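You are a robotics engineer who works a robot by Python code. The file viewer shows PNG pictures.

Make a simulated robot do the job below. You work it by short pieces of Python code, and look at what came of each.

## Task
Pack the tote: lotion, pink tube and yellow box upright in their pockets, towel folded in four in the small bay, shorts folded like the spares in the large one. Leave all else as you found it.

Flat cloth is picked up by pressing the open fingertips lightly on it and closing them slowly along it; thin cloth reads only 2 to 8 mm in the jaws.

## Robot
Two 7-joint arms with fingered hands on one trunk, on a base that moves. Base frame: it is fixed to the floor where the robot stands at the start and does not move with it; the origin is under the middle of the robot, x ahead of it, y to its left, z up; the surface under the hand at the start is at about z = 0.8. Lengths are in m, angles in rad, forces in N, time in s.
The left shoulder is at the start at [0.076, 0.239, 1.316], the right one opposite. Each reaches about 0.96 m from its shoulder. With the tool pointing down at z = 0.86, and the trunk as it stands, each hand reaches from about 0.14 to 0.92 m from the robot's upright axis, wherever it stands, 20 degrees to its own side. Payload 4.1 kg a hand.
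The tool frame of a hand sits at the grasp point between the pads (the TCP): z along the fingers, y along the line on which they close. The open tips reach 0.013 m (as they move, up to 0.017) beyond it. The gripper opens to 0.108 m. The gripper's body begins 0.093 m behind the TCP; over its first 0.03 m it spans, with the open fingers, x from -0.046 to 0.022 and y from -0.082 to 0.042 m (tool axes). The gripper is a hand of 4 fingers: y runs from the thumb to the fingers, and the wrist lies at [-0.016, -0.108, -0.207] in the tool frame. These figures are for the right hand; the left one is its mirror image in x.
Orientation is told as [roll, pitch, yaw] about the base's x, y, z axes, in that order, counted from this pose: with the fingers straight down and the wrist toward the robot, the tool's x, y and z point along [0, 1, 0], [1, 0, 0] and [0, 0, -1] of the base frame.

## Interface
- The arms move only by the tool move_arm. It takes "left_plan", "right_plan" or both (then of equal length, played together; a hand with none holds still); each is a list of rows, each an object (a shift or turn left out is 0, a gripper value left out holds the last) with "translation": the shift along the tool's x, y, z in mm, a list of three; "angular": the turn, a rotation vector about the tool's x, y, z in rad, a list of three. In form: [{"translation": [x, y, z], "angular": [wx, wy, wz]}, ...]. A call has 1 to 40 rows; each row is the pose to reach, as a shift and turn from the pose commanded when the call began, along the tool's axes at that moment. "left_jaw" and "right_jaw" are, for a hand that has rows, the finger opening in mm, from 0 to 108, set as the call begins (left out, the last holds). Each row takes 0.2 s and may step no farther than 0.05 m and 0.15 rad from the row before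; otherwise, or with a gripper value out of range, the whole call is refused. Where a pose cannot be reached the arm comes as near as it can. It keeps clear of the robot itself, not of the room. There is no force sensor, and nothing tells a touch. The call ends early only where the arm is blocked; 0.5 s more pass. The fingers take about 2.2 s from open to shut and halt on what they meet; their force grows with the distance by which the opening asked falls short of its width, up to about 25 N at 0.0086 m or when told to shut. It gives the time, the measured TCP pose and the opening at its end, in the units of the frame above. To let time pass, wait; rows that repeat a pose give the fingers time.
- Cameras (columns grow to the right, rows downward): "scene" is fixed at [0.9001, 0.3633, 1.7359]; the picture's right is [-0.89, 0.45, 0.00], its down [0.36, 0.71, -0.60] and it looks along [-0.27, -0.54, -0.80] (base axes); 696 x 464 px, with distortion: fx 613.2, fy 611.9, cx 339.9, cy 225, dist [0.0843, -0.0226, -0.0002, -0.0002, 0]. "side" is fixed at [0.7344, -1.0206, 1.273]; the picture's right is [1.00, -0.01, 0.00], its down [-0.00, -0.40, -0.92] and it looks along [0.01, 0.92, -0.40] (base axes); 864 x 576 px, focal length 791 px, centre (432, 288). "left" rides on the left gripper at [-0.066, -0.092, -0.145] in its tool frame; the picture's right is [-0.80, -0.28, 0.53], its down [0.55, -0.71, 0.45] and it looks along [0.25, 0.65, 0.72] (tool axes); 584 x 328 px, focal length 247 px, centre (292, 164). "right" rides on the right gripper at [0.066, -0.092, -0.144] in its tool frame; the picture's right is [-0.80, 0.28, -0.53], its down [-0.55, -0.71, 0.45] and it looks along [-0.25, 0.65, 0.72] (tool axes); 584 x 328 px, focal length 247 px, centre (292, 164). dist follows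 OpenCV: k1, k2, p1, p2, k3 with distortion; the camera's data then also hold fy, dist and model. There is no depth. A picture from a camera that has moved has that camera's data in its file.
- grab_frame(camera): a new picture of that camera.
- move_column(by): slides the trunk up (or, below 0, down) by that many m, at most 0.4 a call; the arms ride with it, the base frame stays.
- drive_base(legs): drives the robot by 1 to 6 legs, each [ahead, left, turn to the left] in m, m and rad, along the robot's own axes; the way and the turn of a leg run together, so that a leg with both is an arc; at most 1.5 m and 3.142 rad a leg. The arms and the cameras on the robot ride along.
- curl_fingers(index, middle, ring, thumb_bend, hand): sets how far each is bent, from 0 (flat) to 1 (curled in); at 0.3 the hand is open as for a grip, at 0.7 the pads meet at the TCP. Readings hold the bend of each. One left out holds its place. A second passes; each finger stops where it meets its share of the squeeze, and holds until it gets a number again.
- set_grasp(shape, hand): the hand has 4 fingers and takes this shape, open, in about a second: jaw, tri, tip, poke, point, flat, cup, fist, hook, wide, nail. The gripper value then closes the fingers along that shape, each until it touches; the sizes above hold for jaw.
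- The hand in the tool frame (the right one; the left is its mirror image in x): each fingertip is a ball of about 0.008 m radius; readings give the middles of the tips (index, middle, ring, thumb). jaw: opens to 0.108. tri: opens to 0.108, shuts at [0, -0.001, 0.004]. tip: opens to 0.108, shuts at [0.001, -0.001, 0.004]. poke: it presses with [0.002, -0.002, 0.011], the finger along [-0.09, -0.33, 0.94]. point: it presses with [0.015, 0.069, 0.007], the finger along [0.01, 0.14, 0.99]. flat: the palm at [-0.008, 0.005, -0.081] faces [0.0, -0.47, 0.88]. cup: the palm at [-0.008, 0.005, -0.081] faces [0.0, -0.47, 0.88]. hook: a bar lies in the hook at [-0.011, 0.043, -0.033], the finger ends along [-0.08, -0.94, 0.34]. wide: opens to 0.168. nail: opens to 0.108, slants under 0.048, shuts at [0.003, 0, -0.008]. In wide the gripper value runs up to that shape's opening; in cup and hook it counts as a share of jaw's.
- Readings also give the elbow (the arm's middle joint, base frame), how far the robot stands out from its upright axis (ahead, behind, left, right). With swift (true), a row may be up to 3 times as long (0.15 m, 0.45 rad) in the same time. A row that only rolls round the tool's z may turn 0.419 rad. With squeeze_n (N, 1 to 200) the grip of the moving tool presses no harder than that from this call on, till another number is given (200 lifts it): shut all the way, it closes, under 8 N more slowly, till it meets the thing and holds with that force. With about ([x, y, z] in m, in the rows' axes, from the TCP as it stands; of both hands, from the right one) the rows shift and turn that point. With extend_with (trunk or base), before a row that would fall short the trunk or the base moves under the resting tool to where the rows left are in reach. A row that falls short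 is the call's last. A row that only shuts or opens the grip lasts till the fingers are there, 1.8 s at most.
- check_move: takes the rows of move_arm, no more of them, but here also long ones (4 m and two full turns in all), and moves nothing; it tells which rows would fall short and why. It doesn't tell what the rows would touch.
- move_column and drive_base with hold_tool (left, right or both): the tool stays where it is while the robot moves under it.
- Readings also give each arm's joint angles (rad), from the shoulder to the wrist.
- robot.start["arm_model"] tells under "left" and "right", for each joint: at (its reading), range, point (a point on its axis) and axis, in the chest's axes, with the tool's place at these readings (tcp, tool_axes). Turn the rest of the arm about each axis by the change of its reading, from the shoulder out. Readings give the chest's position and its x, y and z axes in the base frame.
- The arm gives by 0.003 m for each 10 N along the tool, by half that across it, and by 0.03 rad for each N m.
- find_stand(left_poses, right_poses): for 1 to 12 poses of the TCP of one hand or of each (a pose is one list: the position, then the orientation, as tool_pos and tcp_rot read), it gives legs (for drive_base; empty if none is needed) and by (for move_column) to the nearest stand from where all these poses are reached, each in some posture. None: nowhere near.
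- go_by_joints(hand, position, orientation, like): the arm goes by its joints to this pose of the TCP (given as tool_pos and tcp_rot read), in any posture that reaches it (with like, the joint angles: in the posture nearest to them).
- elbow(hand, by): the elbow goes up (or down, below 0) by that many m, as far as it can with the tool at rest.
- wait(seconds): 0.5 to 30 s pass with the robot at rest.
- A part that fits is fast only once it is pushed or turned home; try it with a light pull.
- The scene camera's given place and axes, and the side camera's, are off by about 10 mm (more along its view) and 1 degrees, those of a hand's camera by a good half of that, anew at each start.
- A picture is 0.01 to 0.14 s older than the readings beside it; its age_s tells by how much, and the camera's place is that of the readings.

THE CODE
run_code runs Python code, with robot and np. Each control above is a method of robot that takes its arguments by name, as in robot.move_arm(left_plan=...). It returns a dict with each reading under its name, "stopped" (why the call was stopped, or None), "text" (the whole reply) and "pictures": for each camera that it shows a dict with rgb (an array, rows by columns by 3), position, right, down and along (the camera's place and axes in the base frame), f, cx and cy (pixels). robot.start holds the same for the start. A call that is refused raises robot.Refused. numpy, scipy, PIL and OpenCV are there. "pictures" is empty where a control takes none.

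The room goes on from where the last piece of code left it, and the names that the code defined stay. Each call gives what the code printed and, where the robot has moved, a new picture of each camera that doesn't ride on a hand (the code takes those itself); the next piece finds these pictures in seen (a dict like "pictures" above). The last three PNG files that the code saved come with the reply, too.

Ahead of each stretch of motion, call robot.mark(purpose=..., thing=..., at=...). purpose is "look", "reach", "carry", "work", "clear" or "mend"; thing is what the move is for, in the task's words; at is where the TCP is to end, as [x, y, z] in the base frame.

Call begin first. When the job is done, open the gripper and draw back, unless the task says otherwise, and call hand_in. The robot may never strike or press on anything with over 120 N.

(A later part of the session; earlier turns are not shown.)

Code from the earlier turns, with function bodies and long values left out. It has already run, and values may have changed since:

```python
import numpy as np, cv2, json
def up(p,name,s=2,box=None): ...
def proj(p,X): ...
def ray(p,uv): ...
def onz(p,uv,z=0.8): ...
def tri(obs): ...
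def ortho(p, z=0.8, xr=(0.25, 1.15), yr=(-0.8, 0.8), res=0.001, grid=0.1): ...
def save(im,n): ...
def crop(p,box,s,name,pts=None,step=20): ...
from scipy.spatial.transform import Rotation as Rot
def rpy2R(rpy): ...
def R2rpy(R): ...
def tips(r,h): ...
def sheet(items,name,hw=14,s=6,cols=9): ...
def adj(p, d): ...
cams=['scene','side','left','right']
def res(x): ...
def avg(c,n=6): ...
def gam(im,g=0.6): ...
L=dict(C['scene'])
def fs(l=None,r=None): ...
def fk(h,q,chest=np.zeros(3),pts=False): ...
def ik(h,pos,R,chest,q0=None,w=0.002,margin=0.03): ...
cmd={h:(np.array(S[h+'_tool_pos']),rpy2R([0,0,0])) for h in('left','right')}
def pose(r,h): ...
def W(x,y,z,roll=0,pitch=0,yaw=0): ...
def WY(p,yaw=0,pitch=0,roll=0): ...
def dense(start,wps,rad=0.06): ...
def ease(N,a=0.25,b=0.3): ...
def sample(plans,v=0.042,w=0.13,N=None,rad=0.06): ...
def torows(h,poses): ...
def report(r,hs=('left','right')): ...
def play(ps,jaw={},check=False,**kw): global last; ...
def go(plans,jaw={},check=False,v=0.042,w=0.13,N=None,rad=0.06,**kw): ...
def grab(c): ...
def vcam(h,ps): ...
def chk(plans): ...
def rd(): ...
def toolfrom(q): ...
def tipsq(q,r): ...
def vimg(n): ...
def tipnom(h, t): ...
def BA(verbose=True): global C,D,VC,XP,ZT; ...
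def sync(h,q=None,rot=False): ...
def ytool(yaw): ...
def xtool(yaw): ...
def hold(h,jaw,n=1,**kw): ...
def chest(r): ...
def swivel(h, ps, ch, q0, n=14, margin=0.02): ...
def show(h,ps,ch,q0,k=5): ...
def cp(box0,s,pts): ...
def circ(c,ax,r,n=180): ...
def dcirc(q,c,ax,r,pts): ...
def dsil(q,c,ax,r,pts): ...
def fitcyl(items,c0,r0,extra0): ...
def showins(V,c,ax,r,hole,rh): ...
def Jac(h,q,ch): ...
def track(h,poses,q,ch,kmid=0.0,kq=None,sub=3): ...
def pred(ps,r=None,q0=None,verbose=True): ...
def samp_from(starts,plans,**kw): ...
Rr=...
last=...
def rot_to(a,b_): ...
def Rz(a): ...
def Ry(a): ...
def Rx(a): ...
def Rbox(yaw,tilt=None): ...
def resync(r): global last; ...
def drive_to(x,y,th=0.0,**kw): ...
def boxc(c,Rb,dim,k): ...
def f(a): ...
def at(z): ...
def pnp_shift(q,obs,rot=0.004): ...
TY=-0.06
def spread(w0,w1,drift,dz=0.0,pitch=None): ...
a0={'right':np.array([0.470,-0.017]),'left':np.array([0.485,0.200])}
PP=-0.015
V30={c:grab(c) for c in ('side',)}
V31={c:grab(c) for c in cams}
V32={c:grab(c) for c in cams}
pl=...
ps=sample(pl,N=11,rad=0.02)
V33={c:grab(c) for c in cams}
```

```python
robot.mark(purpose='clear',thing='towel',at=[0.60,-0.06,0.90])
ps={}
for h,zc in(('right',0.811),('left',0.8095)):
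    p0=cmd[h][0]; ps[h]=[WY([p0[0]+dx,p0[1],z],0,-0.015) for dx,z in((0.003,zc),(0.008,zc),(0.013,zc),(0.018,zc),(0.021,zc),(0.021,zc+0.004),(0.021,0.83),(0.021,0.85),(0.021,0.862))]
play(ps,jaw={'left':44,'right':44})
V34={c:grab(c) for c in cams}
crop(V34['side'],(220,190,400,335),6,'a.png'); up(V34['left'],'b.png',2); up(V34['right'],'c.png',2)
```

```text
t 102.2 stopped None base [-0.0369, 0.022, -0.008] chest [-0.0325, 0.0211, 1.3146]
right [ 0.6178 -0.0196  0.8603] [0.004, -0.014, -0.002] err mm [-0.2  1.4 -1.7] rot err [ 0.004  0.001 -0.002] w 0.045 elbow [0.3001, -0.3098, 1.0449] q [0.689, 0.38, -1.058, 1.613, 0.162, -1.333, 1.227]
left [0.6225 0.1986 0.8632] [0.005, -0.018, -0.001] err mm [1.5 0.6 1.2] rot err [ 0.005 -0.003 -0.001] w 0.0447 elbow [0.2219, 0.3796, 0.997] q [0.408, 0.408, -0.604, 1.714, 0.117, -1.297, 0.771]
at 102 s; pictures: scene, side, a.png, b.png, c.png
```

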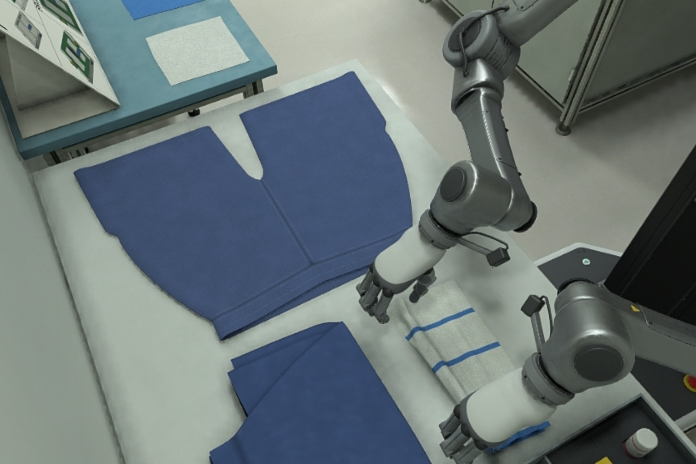

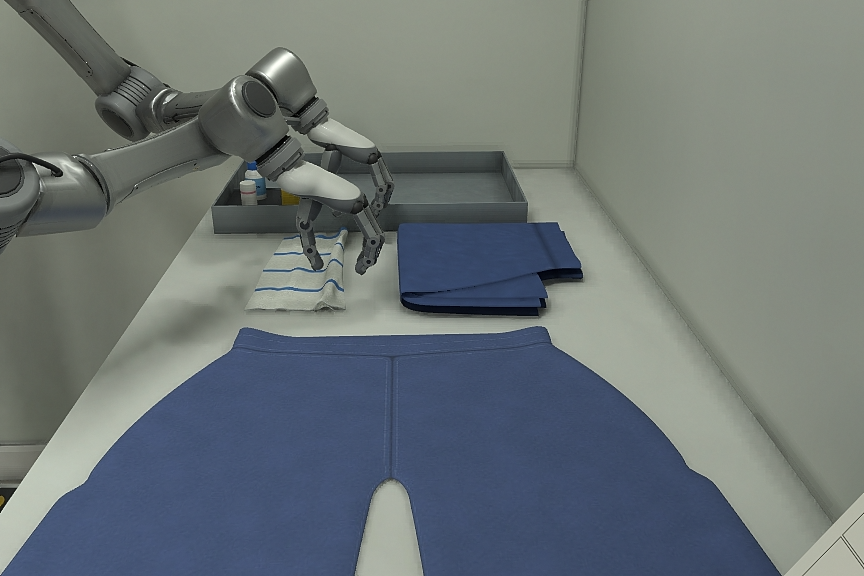

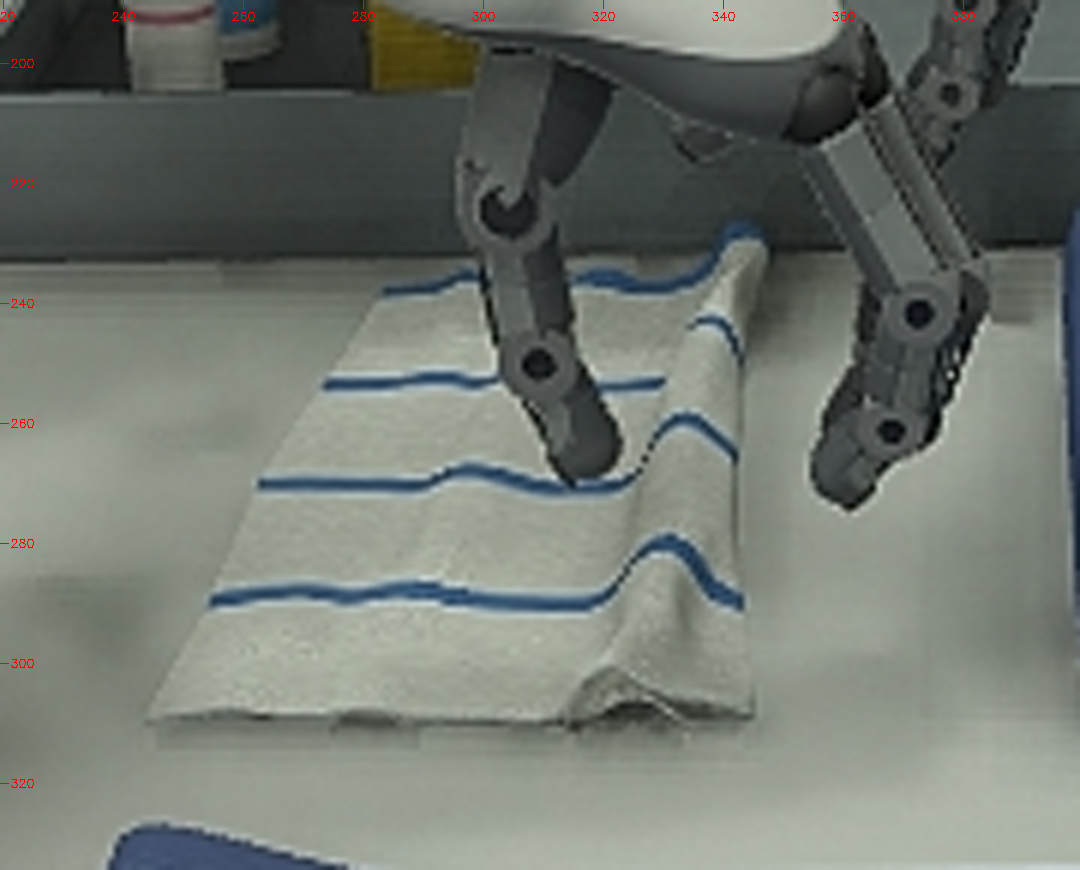

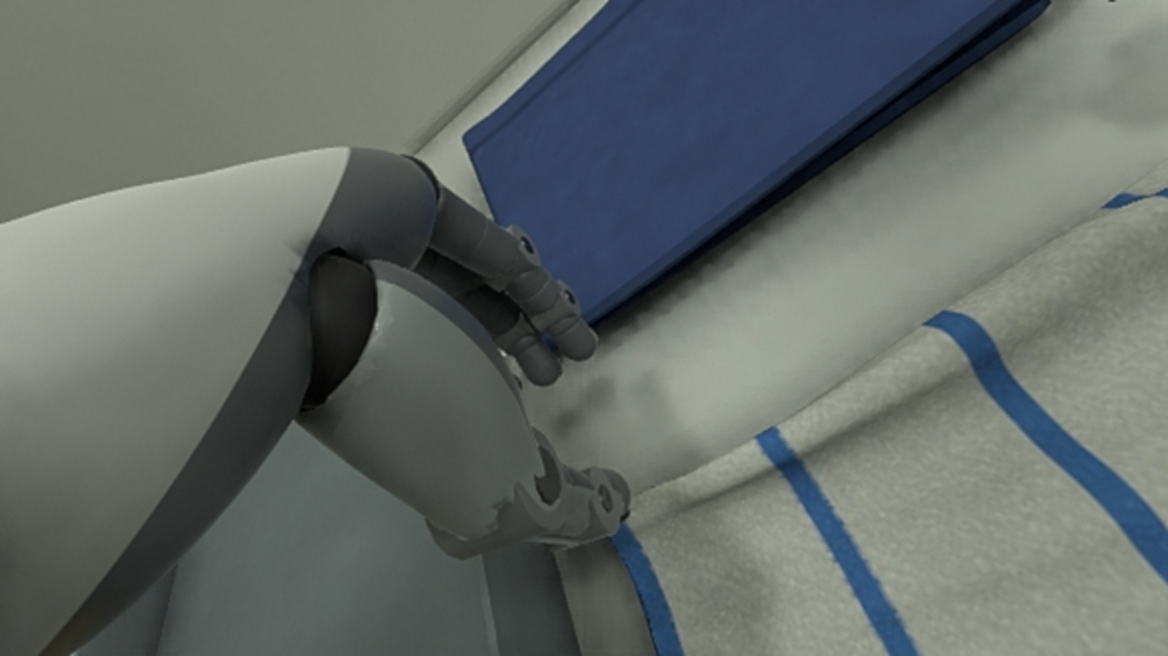

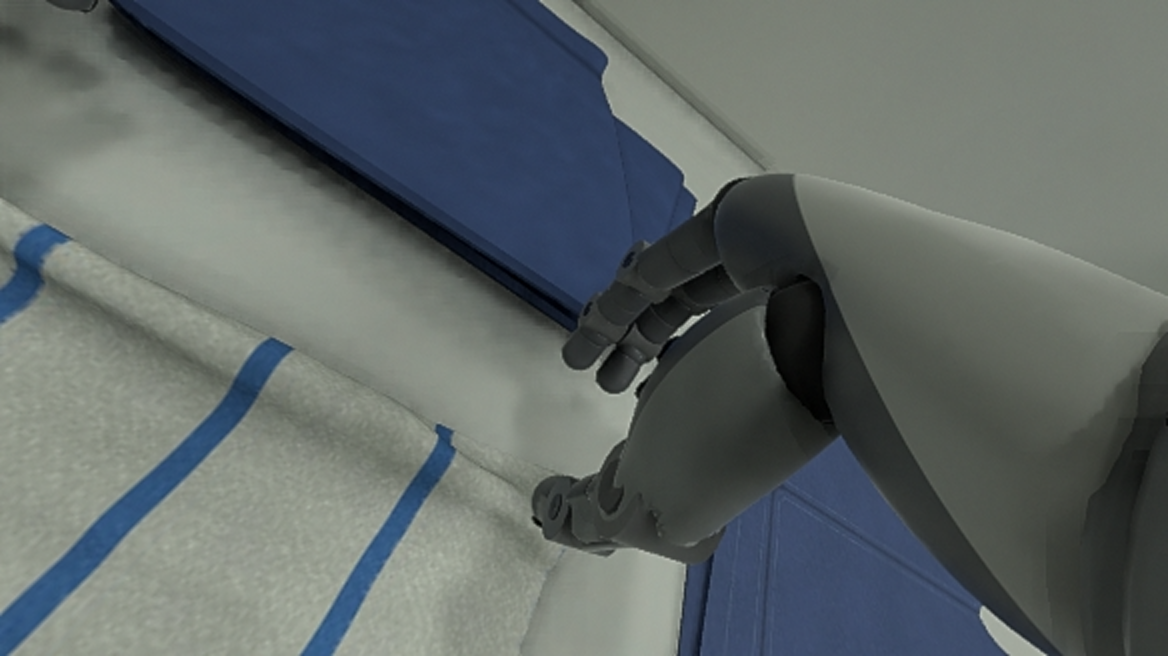

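```python
save(ortho(V34['scene'],0.803,xr=(0.43,0.68),yr=(-0.1,0.27),res=0.0003,grid=0.05),'a.png')
im=[ortho(V34[h],0.803,xr=(0.45,0.66),yr=(-0.08,0.26),res=0.0003,grid=0.05) for h in('left','right')]
save(np.vstack(im),'b.png')
crop({'rgb':V34['side']['rgb']},(235,275,355,320),12,'c.png',step=10)
```

```text
at 102 s; pictures: a.png, b.png, c.png
```

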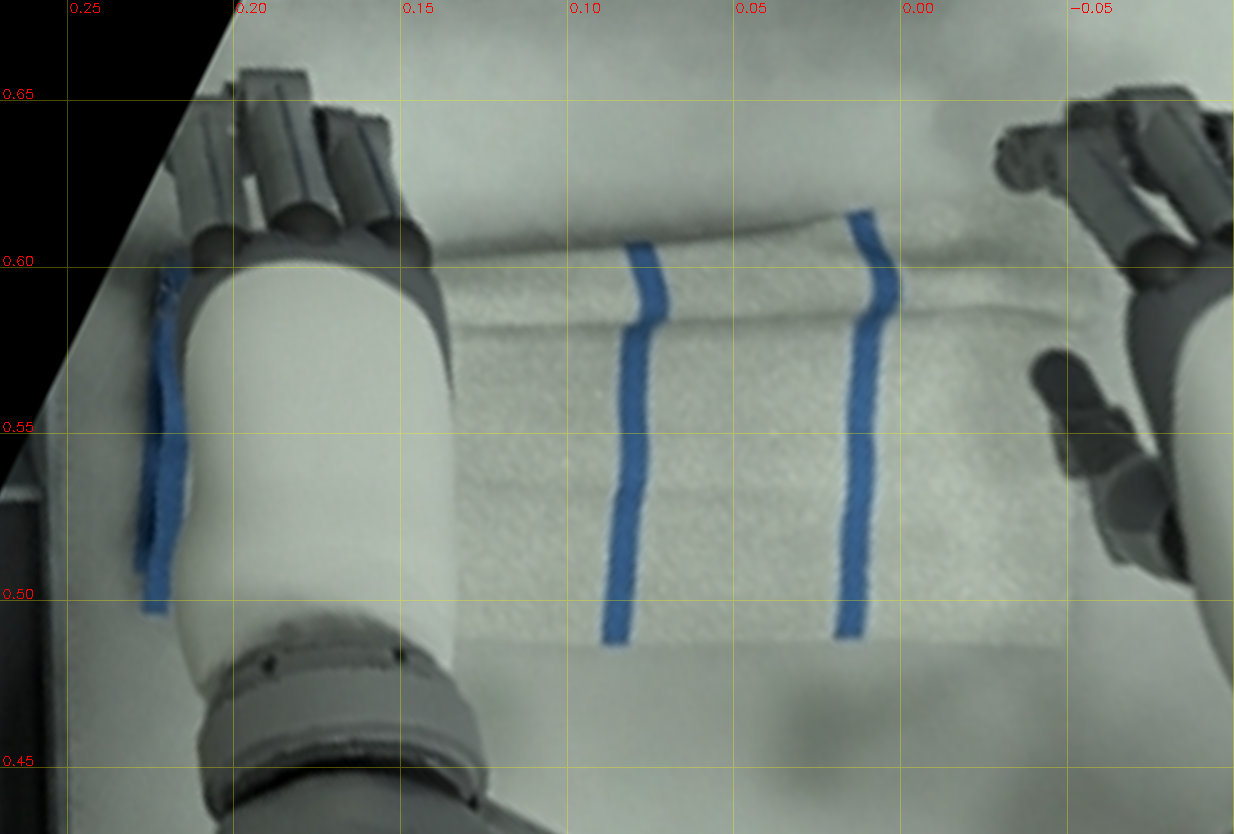

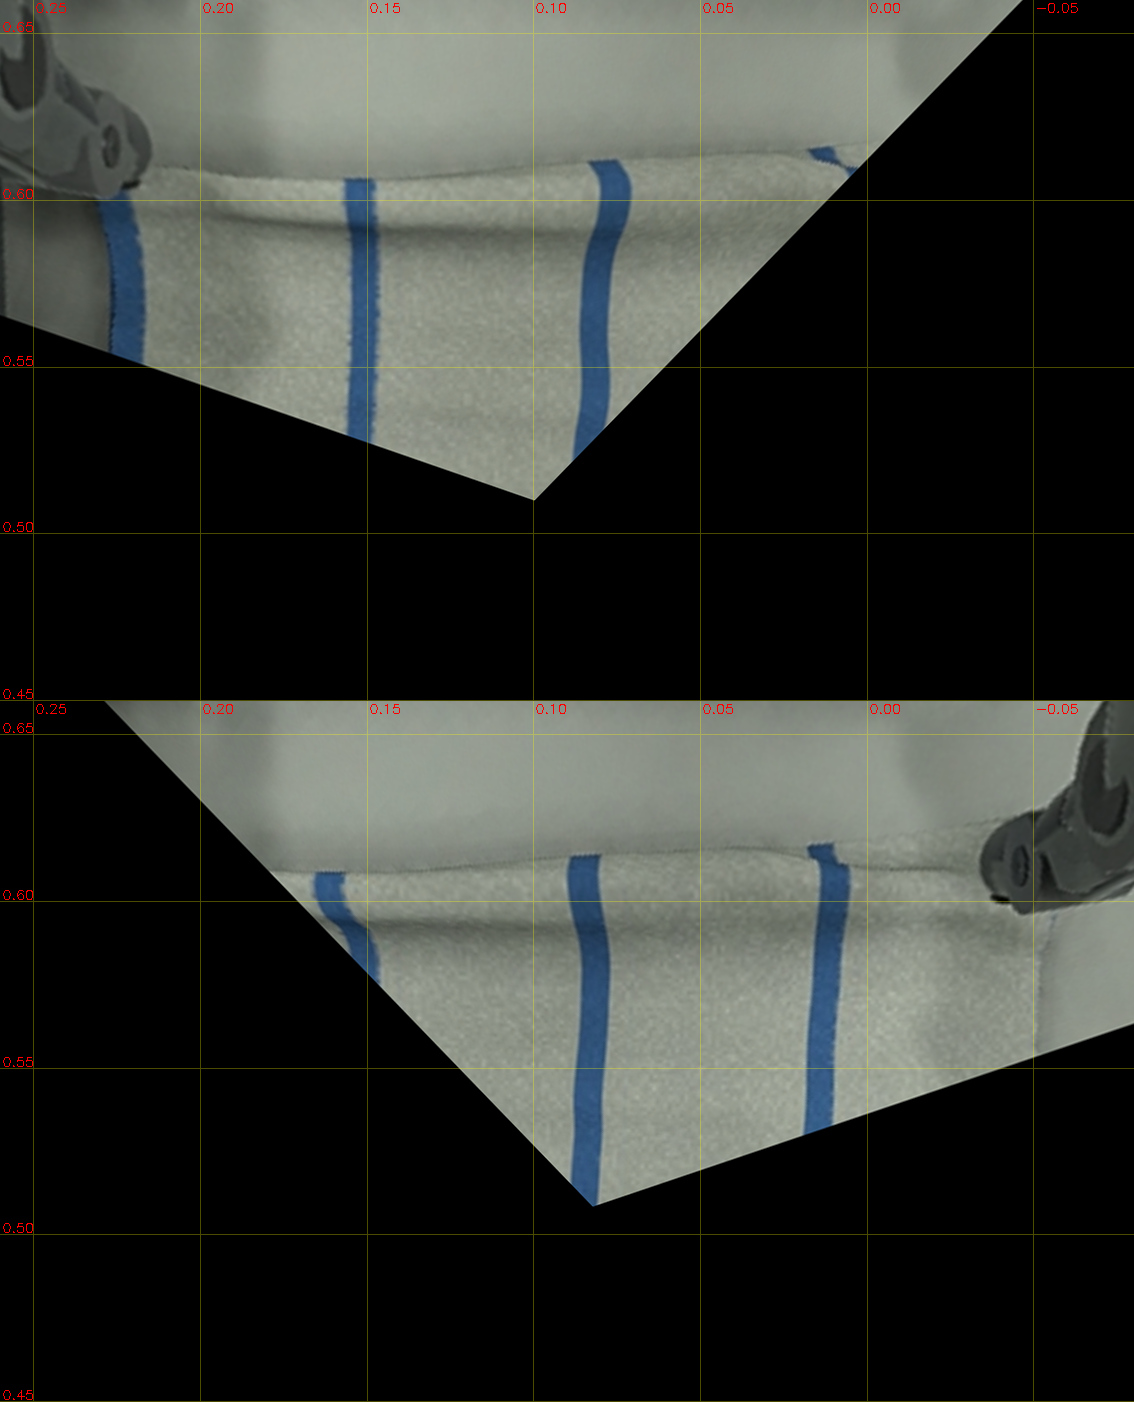

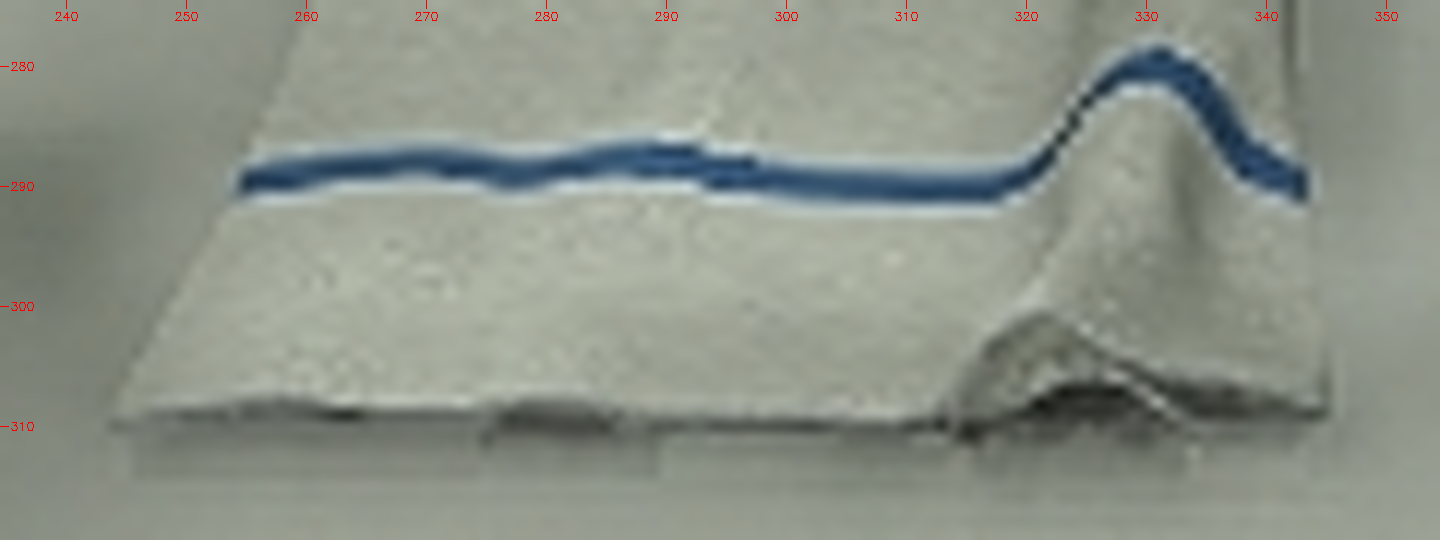

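```python
robot.mark(purpose='mend',thing='towel',at=[0.588,-0.018,0.81])
for h in('left','right'):
    p,R=toolfrom(V34[h]); pr=pose(last,h)[0]; cmd[h]=((p+pr)/2,cmd[h][1]); print(h,p,pr)
PP=-0.012
ps={'left':[WY([x_,0.196,z],0,PP) for x_,z in((0.612,0.856),(0.600,0.847),(0.590,0.837),(0.584,0.828),(0.578,0.82),(0.573,0.813),(0.572,0.808))],
    'right':[WY([x_,-0.017,z],0,PP) for x_,z in((0.610,0.855),(0.602,0.847),(0.596,0.837),(0.592,0.828),(0.590,0.82),(0.588,0.813),(0.588,0.808))]}
play(ps,jaw={'left':24,'right':24})
for h in('left','right'): print(tips(last,h))
V35={c:grab(c) for c in cams}
def pair(V,name,s=3): save(np.hstack([cv2.resize(V['left']['rgb'][90:328,200:460],None,fx=s,fy=s,interpolation=cv2.INTER_CUBIC),cv2.resize(V['right']['rgb'][90:328,120:380],None,fx=s,fy=s,interpolation=cv2.INTER_CUBIC)]),name)
crop(V35['side'],(220,190,400,335),6,'a.png'); pair(V35,'b.png'); crop(V35['scene'],(360,260,560,464),5,'c.png')
```

```text
left [0.6225 0.1988 0.8619] [0.6225 0.1986 0.8632]
right [ 0.6177 -0.0206  0.8625] [ 0.6178 -0.0196  0.8603]
t 104.0 stopped None base [-0.0369, 0.022, -0.008] chest [-0.0357, 0.0192, 1.3155]
left [0.5726 0.195  0.8166] [0.001, -0.026, -0.001] err mm [ 0.6 -1.   8.6] rot err [ 0.001 -0.014 -0.001] w 0.0231 elbow [0.1676, 0.3804, 0.972] q [0.271, 0.396, -0.641, 1.747, 0.009, -1.215, 0.805]
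right [ 0.586  -0.016   0.8141] [0.004, -0.016, -0.002] err mm [-2.   1.   6.1] rot err [ 0.004 -0.004 -0.002] w 0.0256 elbow [0.2719, -0.3047, 1.0249] q [0.604, 0.356, -1.098, 1.573, 0.066, -1.271, 1.265]
[[0.5914 0.1869 0.8132]
 [0.5923 0.2047 0.8134]
 [0.5932 0.2215 0.8164]
 [0.5527 0.1954 0.8132]]
[[ 0.6067 -0.0085  0.8112]
 [ 0.6054 -0.0264  0.8109]
 [ 0.6059 -0.0428  0.8147]
 [ 0.5662 -0.0169  0.8103]]
at 104 s; pictures: scene, side, a.png, b.png, c.png
```

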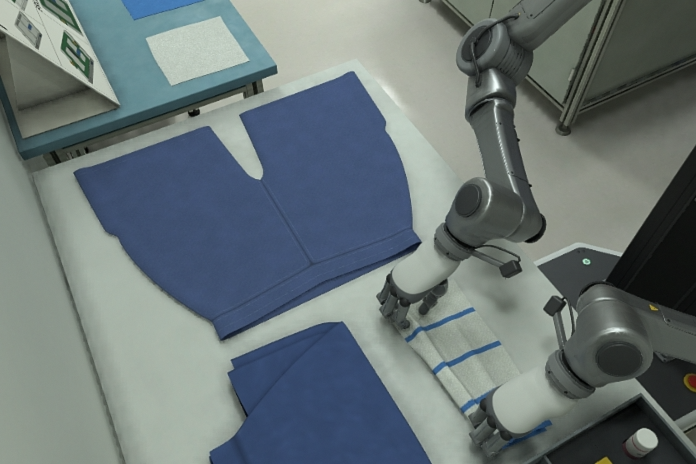

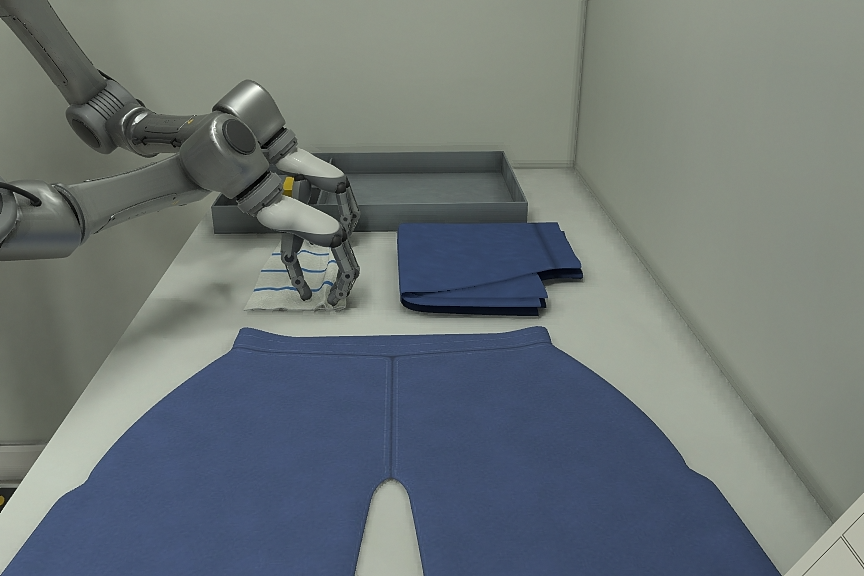

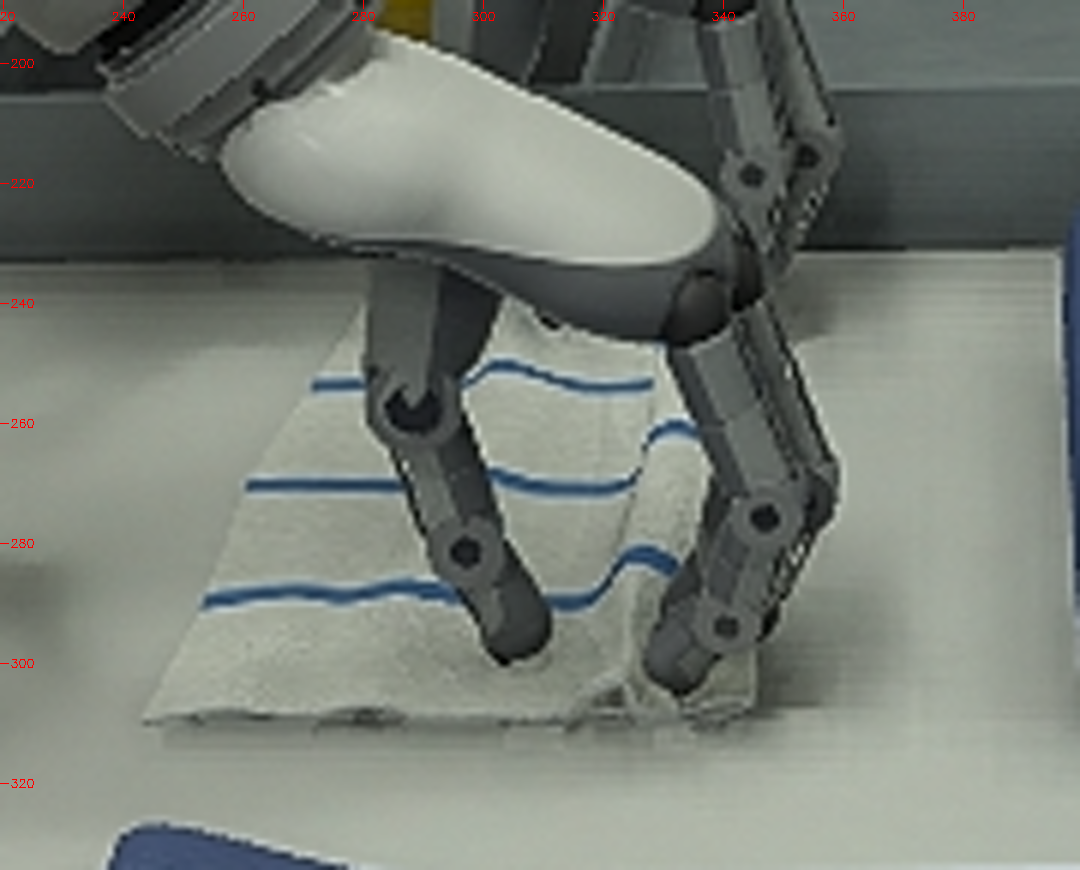

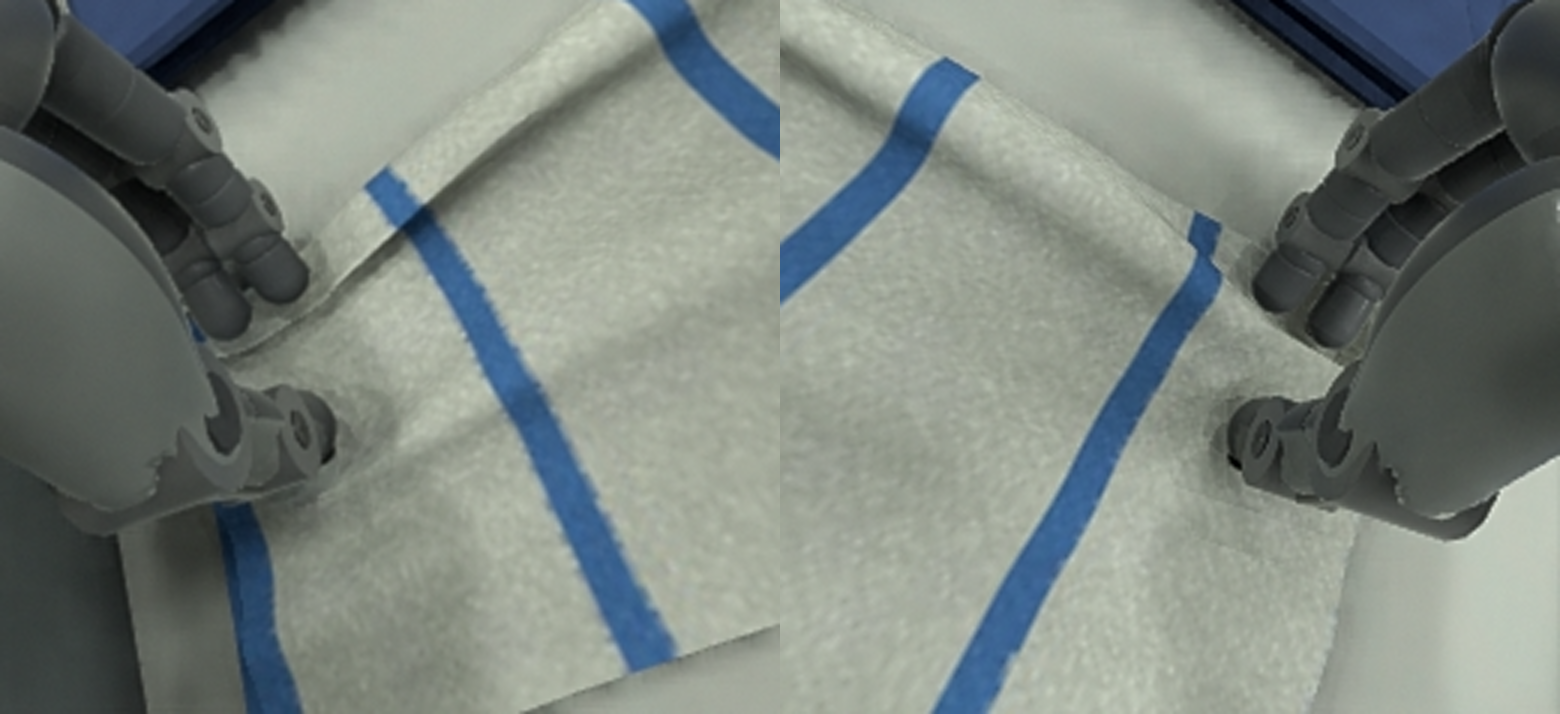

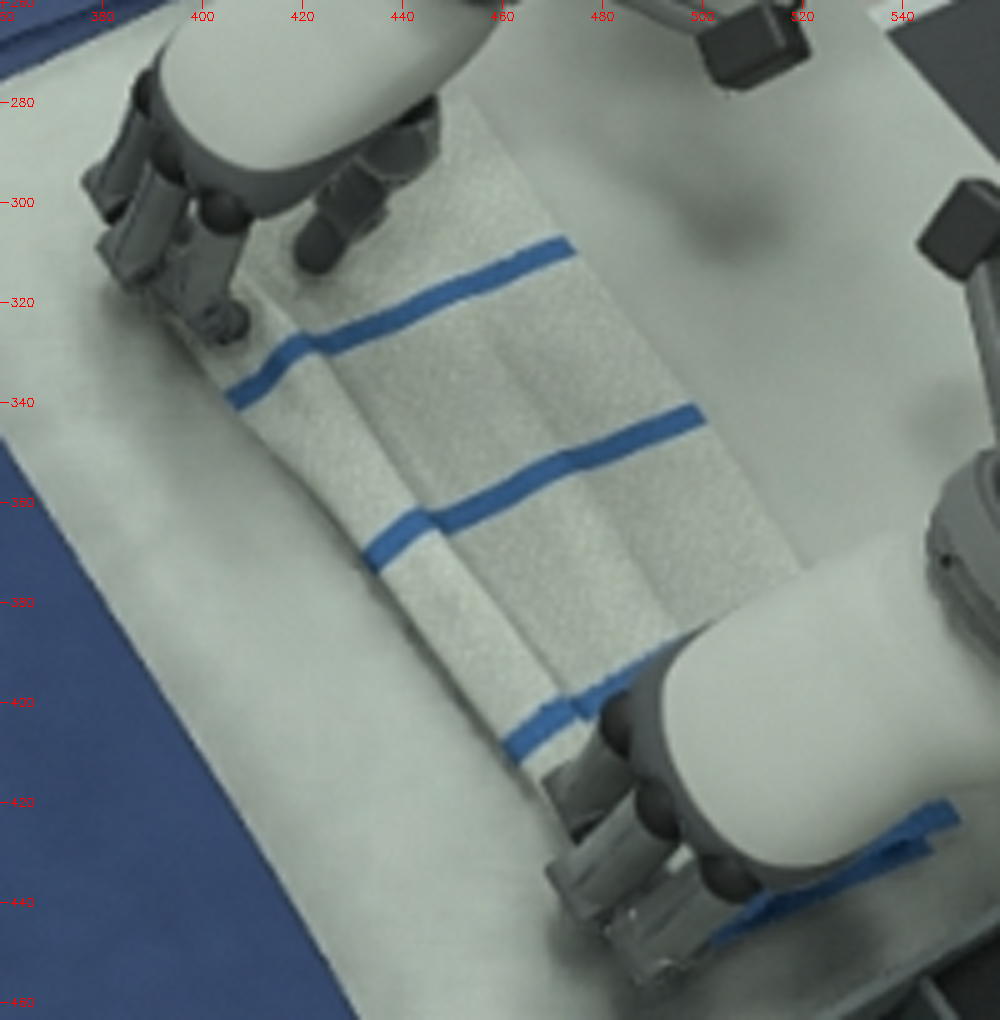

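```python
import inspect
print({k:v for k,v in last.items() if k not in ('pictures','text')})
S=grab('scene'); D=grab('side')
save(ortho(S,0.803,(0.3,0.8),(-0.15,0.35),0.0006,0.05),'o.png')
```

```text
{'stopped': None, 't': 104.0, 'left_tool_pos': [0.5726, 0.195, 0.8166], 'left_tcp_rot': [0.001, -0.026, -0.001], 'left_gripper_width': 0.0231, 'left_shape': 'jaw', 'left_bend': [0.62, 0.62, 0.61, 0.62], 'left_fingertips': [[-0.0081, 0.0187, 0.0039], [0.0097, 0.0196, 0.0037], [0.0265, 0.0206, 0.0008], [0.0004, -0.02, 0.0029]], 'left_joint angles': [0.271, 0.396, -0.641, 1.747, 0.009, -1.215, 0.805], 'left_elbow': [0.1676, 0.3804, 0.972], 'right_tool_pos': [0.586, -0.016, 0.8141], 'right_tcp_rot': [0.004, -0.016, -0.002], 'right_gripper_width': 0.0256, 'right_shape': 'jaw', 'right_bend': [0.61, 0.61, 0.61, 0.6], 'right_fingertips': [[0.0075, 0.0206, 0.0033], [-0.0104, 0.0194, 0.0035], [-0.0268, 0.02, -0.0004], [-0.001, -0.0199, 0.0035]], 'right_joint angles': [0.604, 0.356, -1.098, 1.573, 0.066, -1.271, 1.265], 'right_elbow': [0.2719, -0.3047, 1.0249], "left joints allow a turn about the tool's z of": [4.014, -0.698], "right joints allow a turn about the tool's z of": [0.873, -1.222], 'trunk travel left (down, up)': [-0.822, 0.118], 'robot x, y, heading': [-0.0369, 0.022, -0.008], 'stands out': [0.686, 0.289, 0.443, 0.397], 'chest position': [-0.0357, 0.0192, 1.3155], 'chest axes': [[1.0, -0.0086, -0.0012], [0.0086, 1.0, -0.0001], [0.0012, 0.0001, 1.0]]}
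at 104 s; pictures: o.png
```

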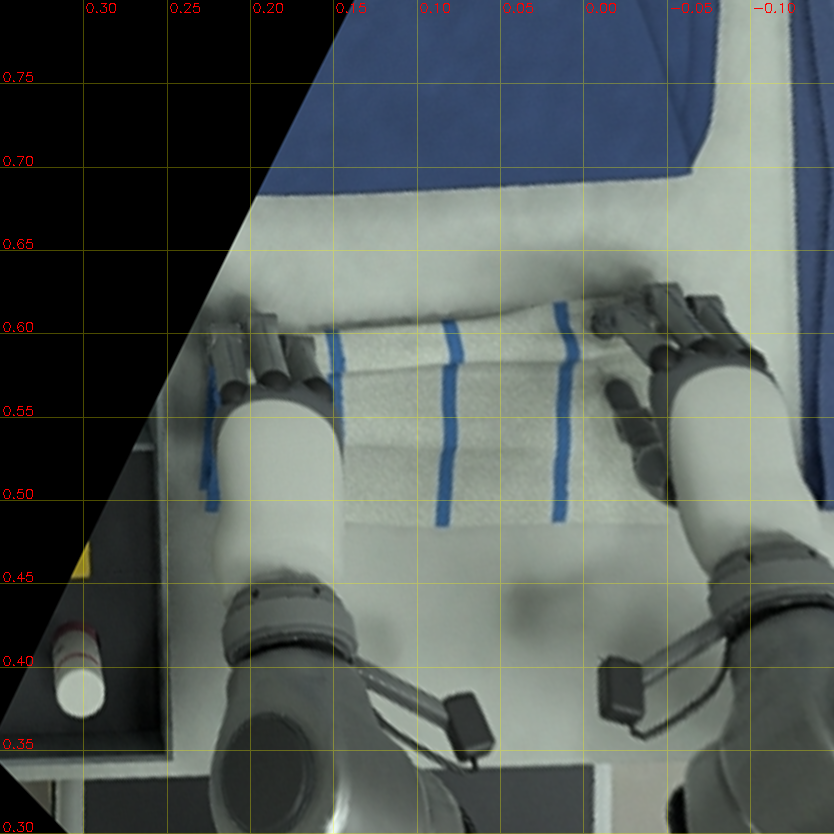

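```python
L=grab('left'); Rr=grab('right')
pair({'left':L,'right':Rr},'p.png',s=2) if False else None
up(L,'l.png',2); up(Rr,'r.png',2)
up(D,'d.png',2,(100,150,500,400))
```

```text
Traceback (most recent call last):
  File "code69", line 1, in <module>
    L=grab('left'); Rr=grab('right')
  File "code10", line 63, in grab
    r=robot.grab_frame(camera=c); p=r['pictures'][c]; q=adj(p,D[c]); q['raw']=p; q['cam']=c; return q
                                                              ~^^^
KeyError: 'left'
at 104 s; pictures: none, as the robot has not moved
```

```python
import dis
dis.dis(adj)
g=globals()
for k,v in list(g.items()):
    if isinstance(v,dict) and not k.startswith('__'):
        ks=list(v.keys())[:8]
        if 'cam' in v: print('PIC',k,v['cam'])
        else: print('dict',k,ks)
print([k for k,v in g.items() if callable(v) and not k.startswith('_')])
```

```text
8           RESUME                   0

 10           LOAD_GLOBAL              1 (dict + NULL)
              LOAD_FAST                0 (p)
              CALL                     1
              STORE_FAST               2 (q)
              LOAD_GLOBAL              2 (np)
              LOAD_ATTR                5 (stack + NULL|self)
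              LOAD_FAST                0 (p)
              LOAD_CONST               1 ('right')
              BINARY_SUBSCR
              LOAD_FAST                0 (p)
              LOAD_CONST               2 ('down')
              BINARY_SUBSCR
              LOAD_FAST                0 (p)
              LOAD_CONST               3 ('along')
              BINARY_SUBSCR
              BUILD_LIST               3
              LOAD_CONST               4 (1)
              CALL                     2
              STORE_FAST               3 (A)

 11           LOAD_GLOBAL              2 (np)
              LOAD_ATTR                6 (linalg)
              LOAD_ATTR                9 (svd + NULL|self)
              LOAD_FAST                3 (A)
              CALL                     1
              UNPACK_SEQUENCE          3
              STORE_FAST_STORE_FAST   69 (U, _)
              STORE_FAST_LOAD_FAST   100 (Vt, U)
              LOAD_FAST                6 (Vt)
              BINARY_OP                4 (@)
              STORE_FAST               3 (A)

 12           LOAD_FAST                3 (A)
              LOAD_GLOBAL             10 (Rot)
              LOAD_ATTR               13 (from_rotvec + NULL|self)
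              LOAD_FAST                1 (d)
              LOAD_CONST               0 (None)
              LOAD_CONST               5 (3)
              BINARY_SLICE
              CALL                     1
              LOAD_ATTR               15 (as_matrix + NULL|self)
              CALL                     0
              BINARY_OP                4 (@)
              STORE_FAST               7 (B)

 13           LOAD_FAST                7 (B)
              LOAD_ATTR               16 (T)
              UNPACK_SEQUENCE          3
              LOAD_FAST                2 (q)
              LOAD_CONST               1 ('right')
              STORE_SUBSCR
              LOAD_FAST                2 (q)
              LOAD_CONST               2 ('down')
              STORE_SUBSCR
              LOAD_FAST                2 (q)
              LOAD_CONST               3 ('along')
              STORE_SUBSCR
              LOAD_GLOBAL              2 (np)
              LOAD_ATTR               19 (asarray + NULL|self)
              LOAD_FAST                0 (p)
              LOAD_CONST               6 ('position')
              BINARY_SUBSCR
              CALL                     1
              LOAD_FAST_LOAD_FAST     49 (A, d)
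              LOAD_CONST               5 (3)
              LOAD_CONST               0 (None)
              BINARY_SLICE
              BINARY_OP                4 (@)
              BINARY_OP                0 (+)
              LOAD_FAST                2 (q)
              LOAD_CONST               6 ('position')
              STORE_SUBSCR

 14           LOAD_FAST                2 (q)
              RETURN_VALUE
dict seen ['scene', 'side']
dict v ['position', 'right', 'down', 'along', 'f', 'cx', 'cy', 'age_s']
dict P ['scene', 'side', 'left', 'right']
dict r ['stopped', 'text', 'every row is in reach', 'left fingertips at the last pose, as now bent (base frame)', 'right fingertips at the last pose, as now bent (base frame)', 'pictures']
PIC S scene
dict OBS ['tw_fr', 'tw_nr', 's1f', 's2f', 's3f', 's4f', 's1n', 's2n']
dict sol ['x', 'cost', 'fun', 'jac', 'grad', 'optimality', 'active_mask', 'nfev']
PIC D side
dict C ['scene', 'side', 'left', 'right']
dict L ['position', 'right', 'down', 'along', 'f', 'cx', 'cy', 'fy']
dict sp ['waist_out', 'hem_top', 'hem_low', 'fold_out', 'fold_in', 'waist_in']
dict AM ['left', 'right']
PIC q left
dict cmd ['left', 'right']
dict last ['stopped', 'text', 't', 'left_tool_pos', 'left_tcp_rot', 'left_gripper_width', 'left_shape', 'left_bend']
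dict pl ['right', 'left']
dict CAMT ['left', 'right']
dict V1 ['scene', 'side', 'left', 'right']
dict R1 ['stopped', 'text', 't', 'left_tool_pos', 'left_tcp_rot', 'left_gripper_width', 'left_shape', 'left_bend']
dict NOM ['left', 'right']
dict VIEWS ['scene', 'side', 'left', 'right', 'L1', 'R1', 'L4']
dict ID ['position', 'right', 'down', 'along', 'f', 'cx', 'cy']
dict XP ['tw_fr', 's1f', 's2f', 's3f', 's4f', 's1n', 'tote_nr', 'T']
dict VC ['scene', 'side', 'left', 'right', 'L1', 'R1', 'L4']
dict g ['robot', 'np', '__builtins__', 'seen', 'cv2', 'json', 'Image', 'k']
dict V2 ['left', 'side', 'scene']
dict R2 ['stopped', 'text', 't', 'left_tool_pos', 'left_tcp_rot', 'left_gripper_width', 'left_shape', 'left_bend']
dict V3 ['left', 'side', 'scene']
dict R3 ['stopped', 'text', 't', 'left_tool_pos', 'left_tcp_rot', 'left_gripper_width', 'left_shape', 'left_bend']
PIC q0 right
dict V4 ['left', 'side', 'scene']
dict R4 ['stopped', 'text', 't', 'left_tool_pos', 'left_tcp_rot', 'left_gripper_width', 'left_shape', 'left_bend']
PIC qs side
dict s ['x', 'cost', 'fun', 'jac', 'grad', 'optimality', 'active_mask', 'nfev']
dict V5 ['left', 'side']
dict V6 ['left', 'side']
dict ps ['left', 'right']
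dict o ['right', 'left']
PIC V7 side
dict V8 ['left', 'side']
dict R8 ['stopped', 'text', 't', 'left_tool_pos', 'left_tcp_rot', 'left_gripper_width', 'left_shape', 'left_bend']
dict V9 ['left', 'side']
dict V10 ['left', 'side', 'scene']
dict R10 ['stopped', 'text', 't', 'left_tool_pos', 'left_tcp_rot', 'left_gripper_width', 'left_shape', 'left_bend']
dict V11 ['left', 'side']
dict V12 ['left', 'side']
dict V13 ['scene', 'side', 'left', 'right']
dict V14 ['right', 'side', 'scene']
dict R14 ['stopped', 'text', 't', 'left_tool_pos', 'left_tcp_rot', 'left_gripper_width', 'left_shape', 'left_bend']
dict bc ['b_nl', 't_nl', 't_nr', 'b_nr', 'b_fr']
dict V15 ['right', 'side', 'scene']
dict V16 ['right', 'side', 'scene']
dict V17 ['right', 'side', 'scene', 'left']
dict R17 ['stopped', 'text', 't', 'left_tool_pos', 'left_tcp_rot', 'left_gripper_width', 'left_shape', 'left_bend']
dict bs ['t_fr', 't_fl', 'b_fr', 'b_nr', 'b_fl', 't_nl']
dict pk ['t_nl', 't_nr', 't_fr']
PIC qc right
dict V18 ['right', 'side', 'left']
dict PS_T ['right', 'left']
dict st ['left', 'right']
dict qq ['right', 'left']
dict ps2 ['left', 'right']
dict o2 ['left', 'right']
dict V19 ['scene', 'side', 'left', 'right']
dict R19 ['stopped', 'text', 't', 'left_tool_pos', 'left_tcp_rot', 'left_gripper_width', 'left_shape', 'left_bend']
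dict V20 ['scene', 'side', 'left', 'right']
dict V21 ['scene', 'side', 'left', 'right']
dict V22 ['scene', 'side', 'left', 'right']
dict V23 ['scene', 'side', 'left', 'right']
dict V24 ['left']
dict V25 ['left', 'side']
dict V26 ['scene', 'side', 'left', 'right']
PIC qc_ scene
dict V27 ['scene', 'side', 'left', 'right']
dict a0 ['right', 'left']
dict V28 ['scene', 'side', 'left', 'right']
dict V29 ['scene', 'side', 'left', 'right']
dict V30 ['side']
dict V31 ['scene', 'side', 'left', 'right']
dict V32 ['scene', 'side', 'left', 'right']
dict V33 ['scene', 'side', 'left', 'right']
dict V34 ['scene', 'side', 'left', 'right']
dict V35 ['scene', 'side', 'left', 'right']
['up', 'proj', 'ray', 'onz', 'tri', 'ortho', 'save', 'crop', 'Rot', 'rpy2R', 'R2rpy', 'tips', 'sheet', 'least_squares', 'adj', 'res', 'avg', 'gam', 'fs', 'Slerp', 'fk', 'ik', 'pose', 'W', 'WY', 'dense', 'ease', 'sample', 'torows', 'report', 'play', 'go', 'grab', 'vcam', 'chk', 'rd', 'toolfrom', 'tipsq', 'vimg', 'tipnom', 'BA', 'sync', 'ytool', 'xtool', 'hold', 'chest', 'swivel', 'show', 'cp', 'circ', 'dcirc', 'dsil', 'fitcyl', 'f', 'showins', 'Jac', 'track', 'pred', 'samp_from', 'rot_to', 'Rz', 'Ry', 'Rx', 'Rbox', 'resync', 'drive_to', 'boxc', 'at', 'pnp_shift', 'spread', 'pair']
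at 104 s; pictures: none, as the robot has not moved
```

```python
def getd(q):
    p=q['raw']
    A=np.stack([p['right'],p['down'],p['along']],1); U,_,Vt=np.linalg.svd(A); A=U@Vt
    B=np.stack([q['right'],q['down'],q['along']],1)
    return np.r_[Rot.from_matrix(A.T@B).as_rotvec(), A.T@(np.asarray(q['position'])-np.asarray(p['position']))]
Dn={c:getd(V35[c]) for c in ['scene','side','left','right']}
for c in Dn: print(c,Dn[c].round(5), getd(V33[c]).round(5))
print(getd(D).round(5), getd(S).round(5))
Dside=D
D=Dn
Vn={c:grab(c) for c in ['scene','side','left','right']}
up(Vn['left'],'l.png',2); up(Vn['right'],'r.png',2); up(Vn['side'],'d.png',3,(150,150,450,350))
```

```text
scene [-0.0179 -0.0097  0.0035 -0.0032  0.0053  0.0044] [-0.0179 -0.0097  0.0035 -0.0032  0.0053  0.0044]
side [-0.0125  0.002   0.0015 -0.0026  0.0023 -0.0022] [-0.0125  0.002   0.0015 -0.0026  0.0023 -0.0022]
left [-0.0035  0.0049  0.0125  0.0007  0.007   0.004 ] [-0.0035  0.0049  0.0125  0.0007  0.007   0.004 ]
right [ 0.0003  0.0037 -0.0035 -0.0002  0.0037  0.0026] [ 0.0003  0.0037 -0.0035 -0.0002  0.0037  0.0026]
[-0.0125  0.002   0.0015 -0.0026  0.0023 -0.0022] [-0.0179 -0.0097  0.0035 -0.0032  0.0053  0.0044]
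at 104 s; pictures: l.png, r.png, d.png
```

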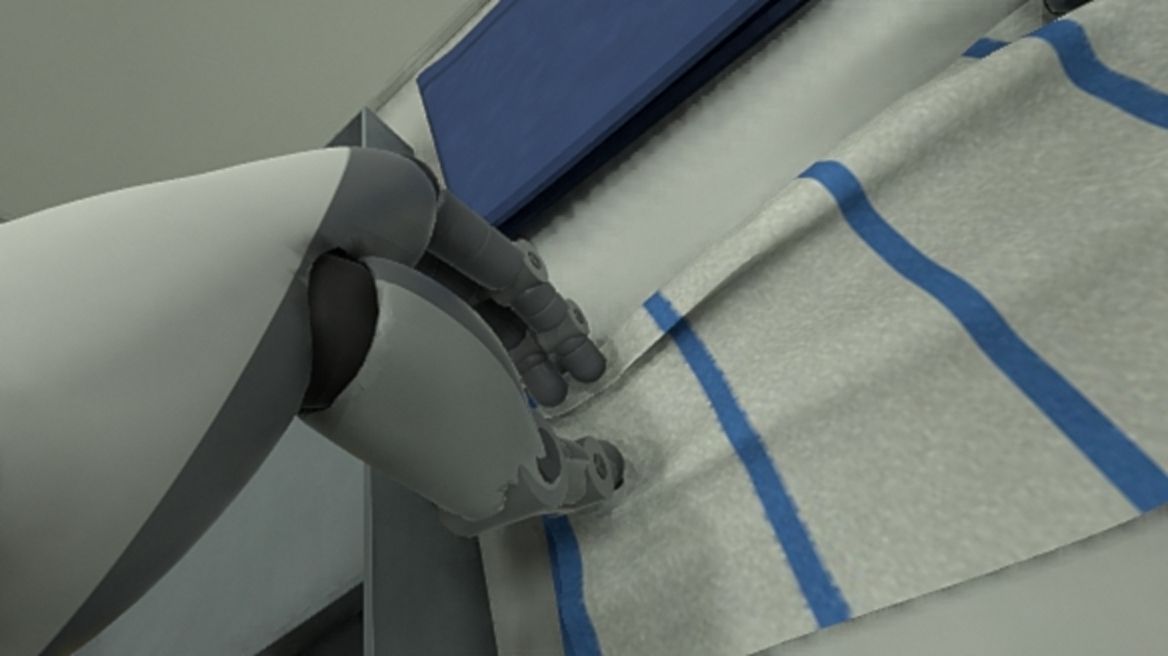

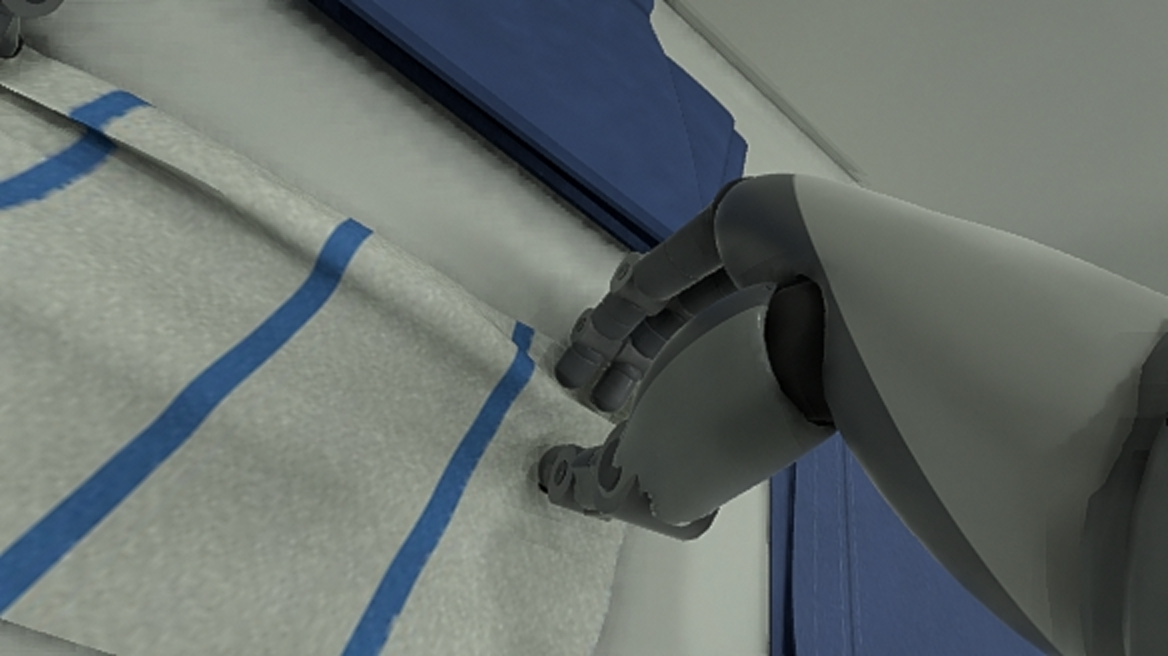

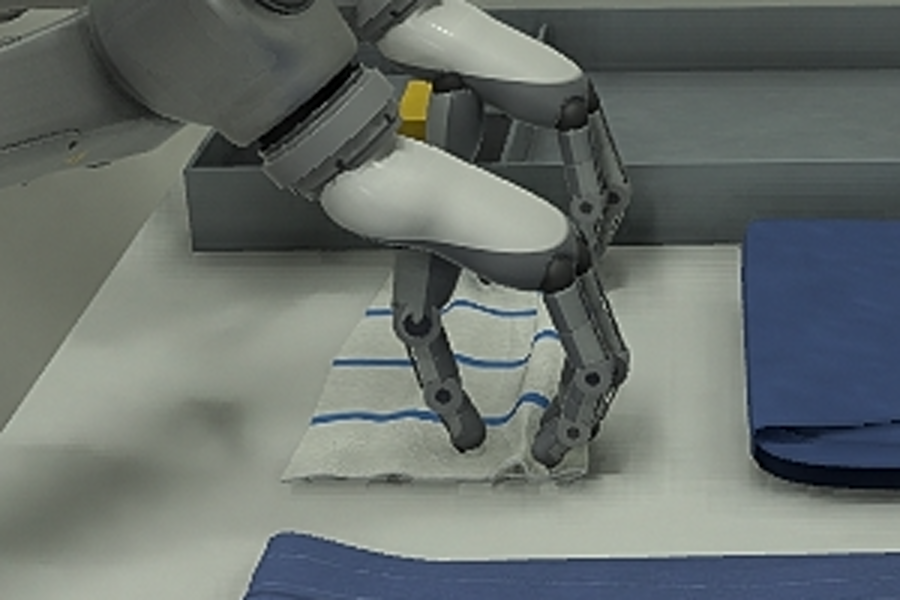

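```python
robot.mark(purpose='mend',thing='towel',at=[0.58,0.09,0.81])
r=hold(['left','right'],0,n=8,squeeze_n=7.5)
print(r['left_gripper_width'],r['right_gripper_width'],r['left_tool_pos'],r['right_tool_pos'])
V36={c:grab(c) for c in ['scene','side','left','right']}
up(V36['left'],'l.png',2); up(V36['right'],'r.png',2); up(V36['side'],'d.png',3,(150,150,450,350))
```

```text
t 106.4 stopped None base [-0.037, 0.022, -0.008] chest [-0.0358, 0.0194, 1.3151]
left [0.5708 0.1952 0.8152] [-0.001, -0.02, 0.0] err mm [-1.2 -0.8  7.2] rot err [-0.001 -0.008 -0.   ] w 0.0 elbow [0.1676, 0.3792, 0.9751] q [0.272, 0.396, -0.639, 1.745, 0.017, -1.22, 0.803]
right [ 0.5886 -0.0145  0.8151] [0.006, -0.018, -0.001] err mm [0.6 2.5 7.1] rot err [ 0.006 -0.006 -0.001] w 0.0 elbow [0.2705, -0.3039, 1.0222] q [0.606, 0.354, -1.098, 1.573, 0.066, -1.271, 1.265]
0.0 0.0 [0.5708, 0.1952, 0.8152] [0.5886, -0.0145, 0.8151]
at 107 s; pictures: scene, side, l.png, r.png, d.png
```

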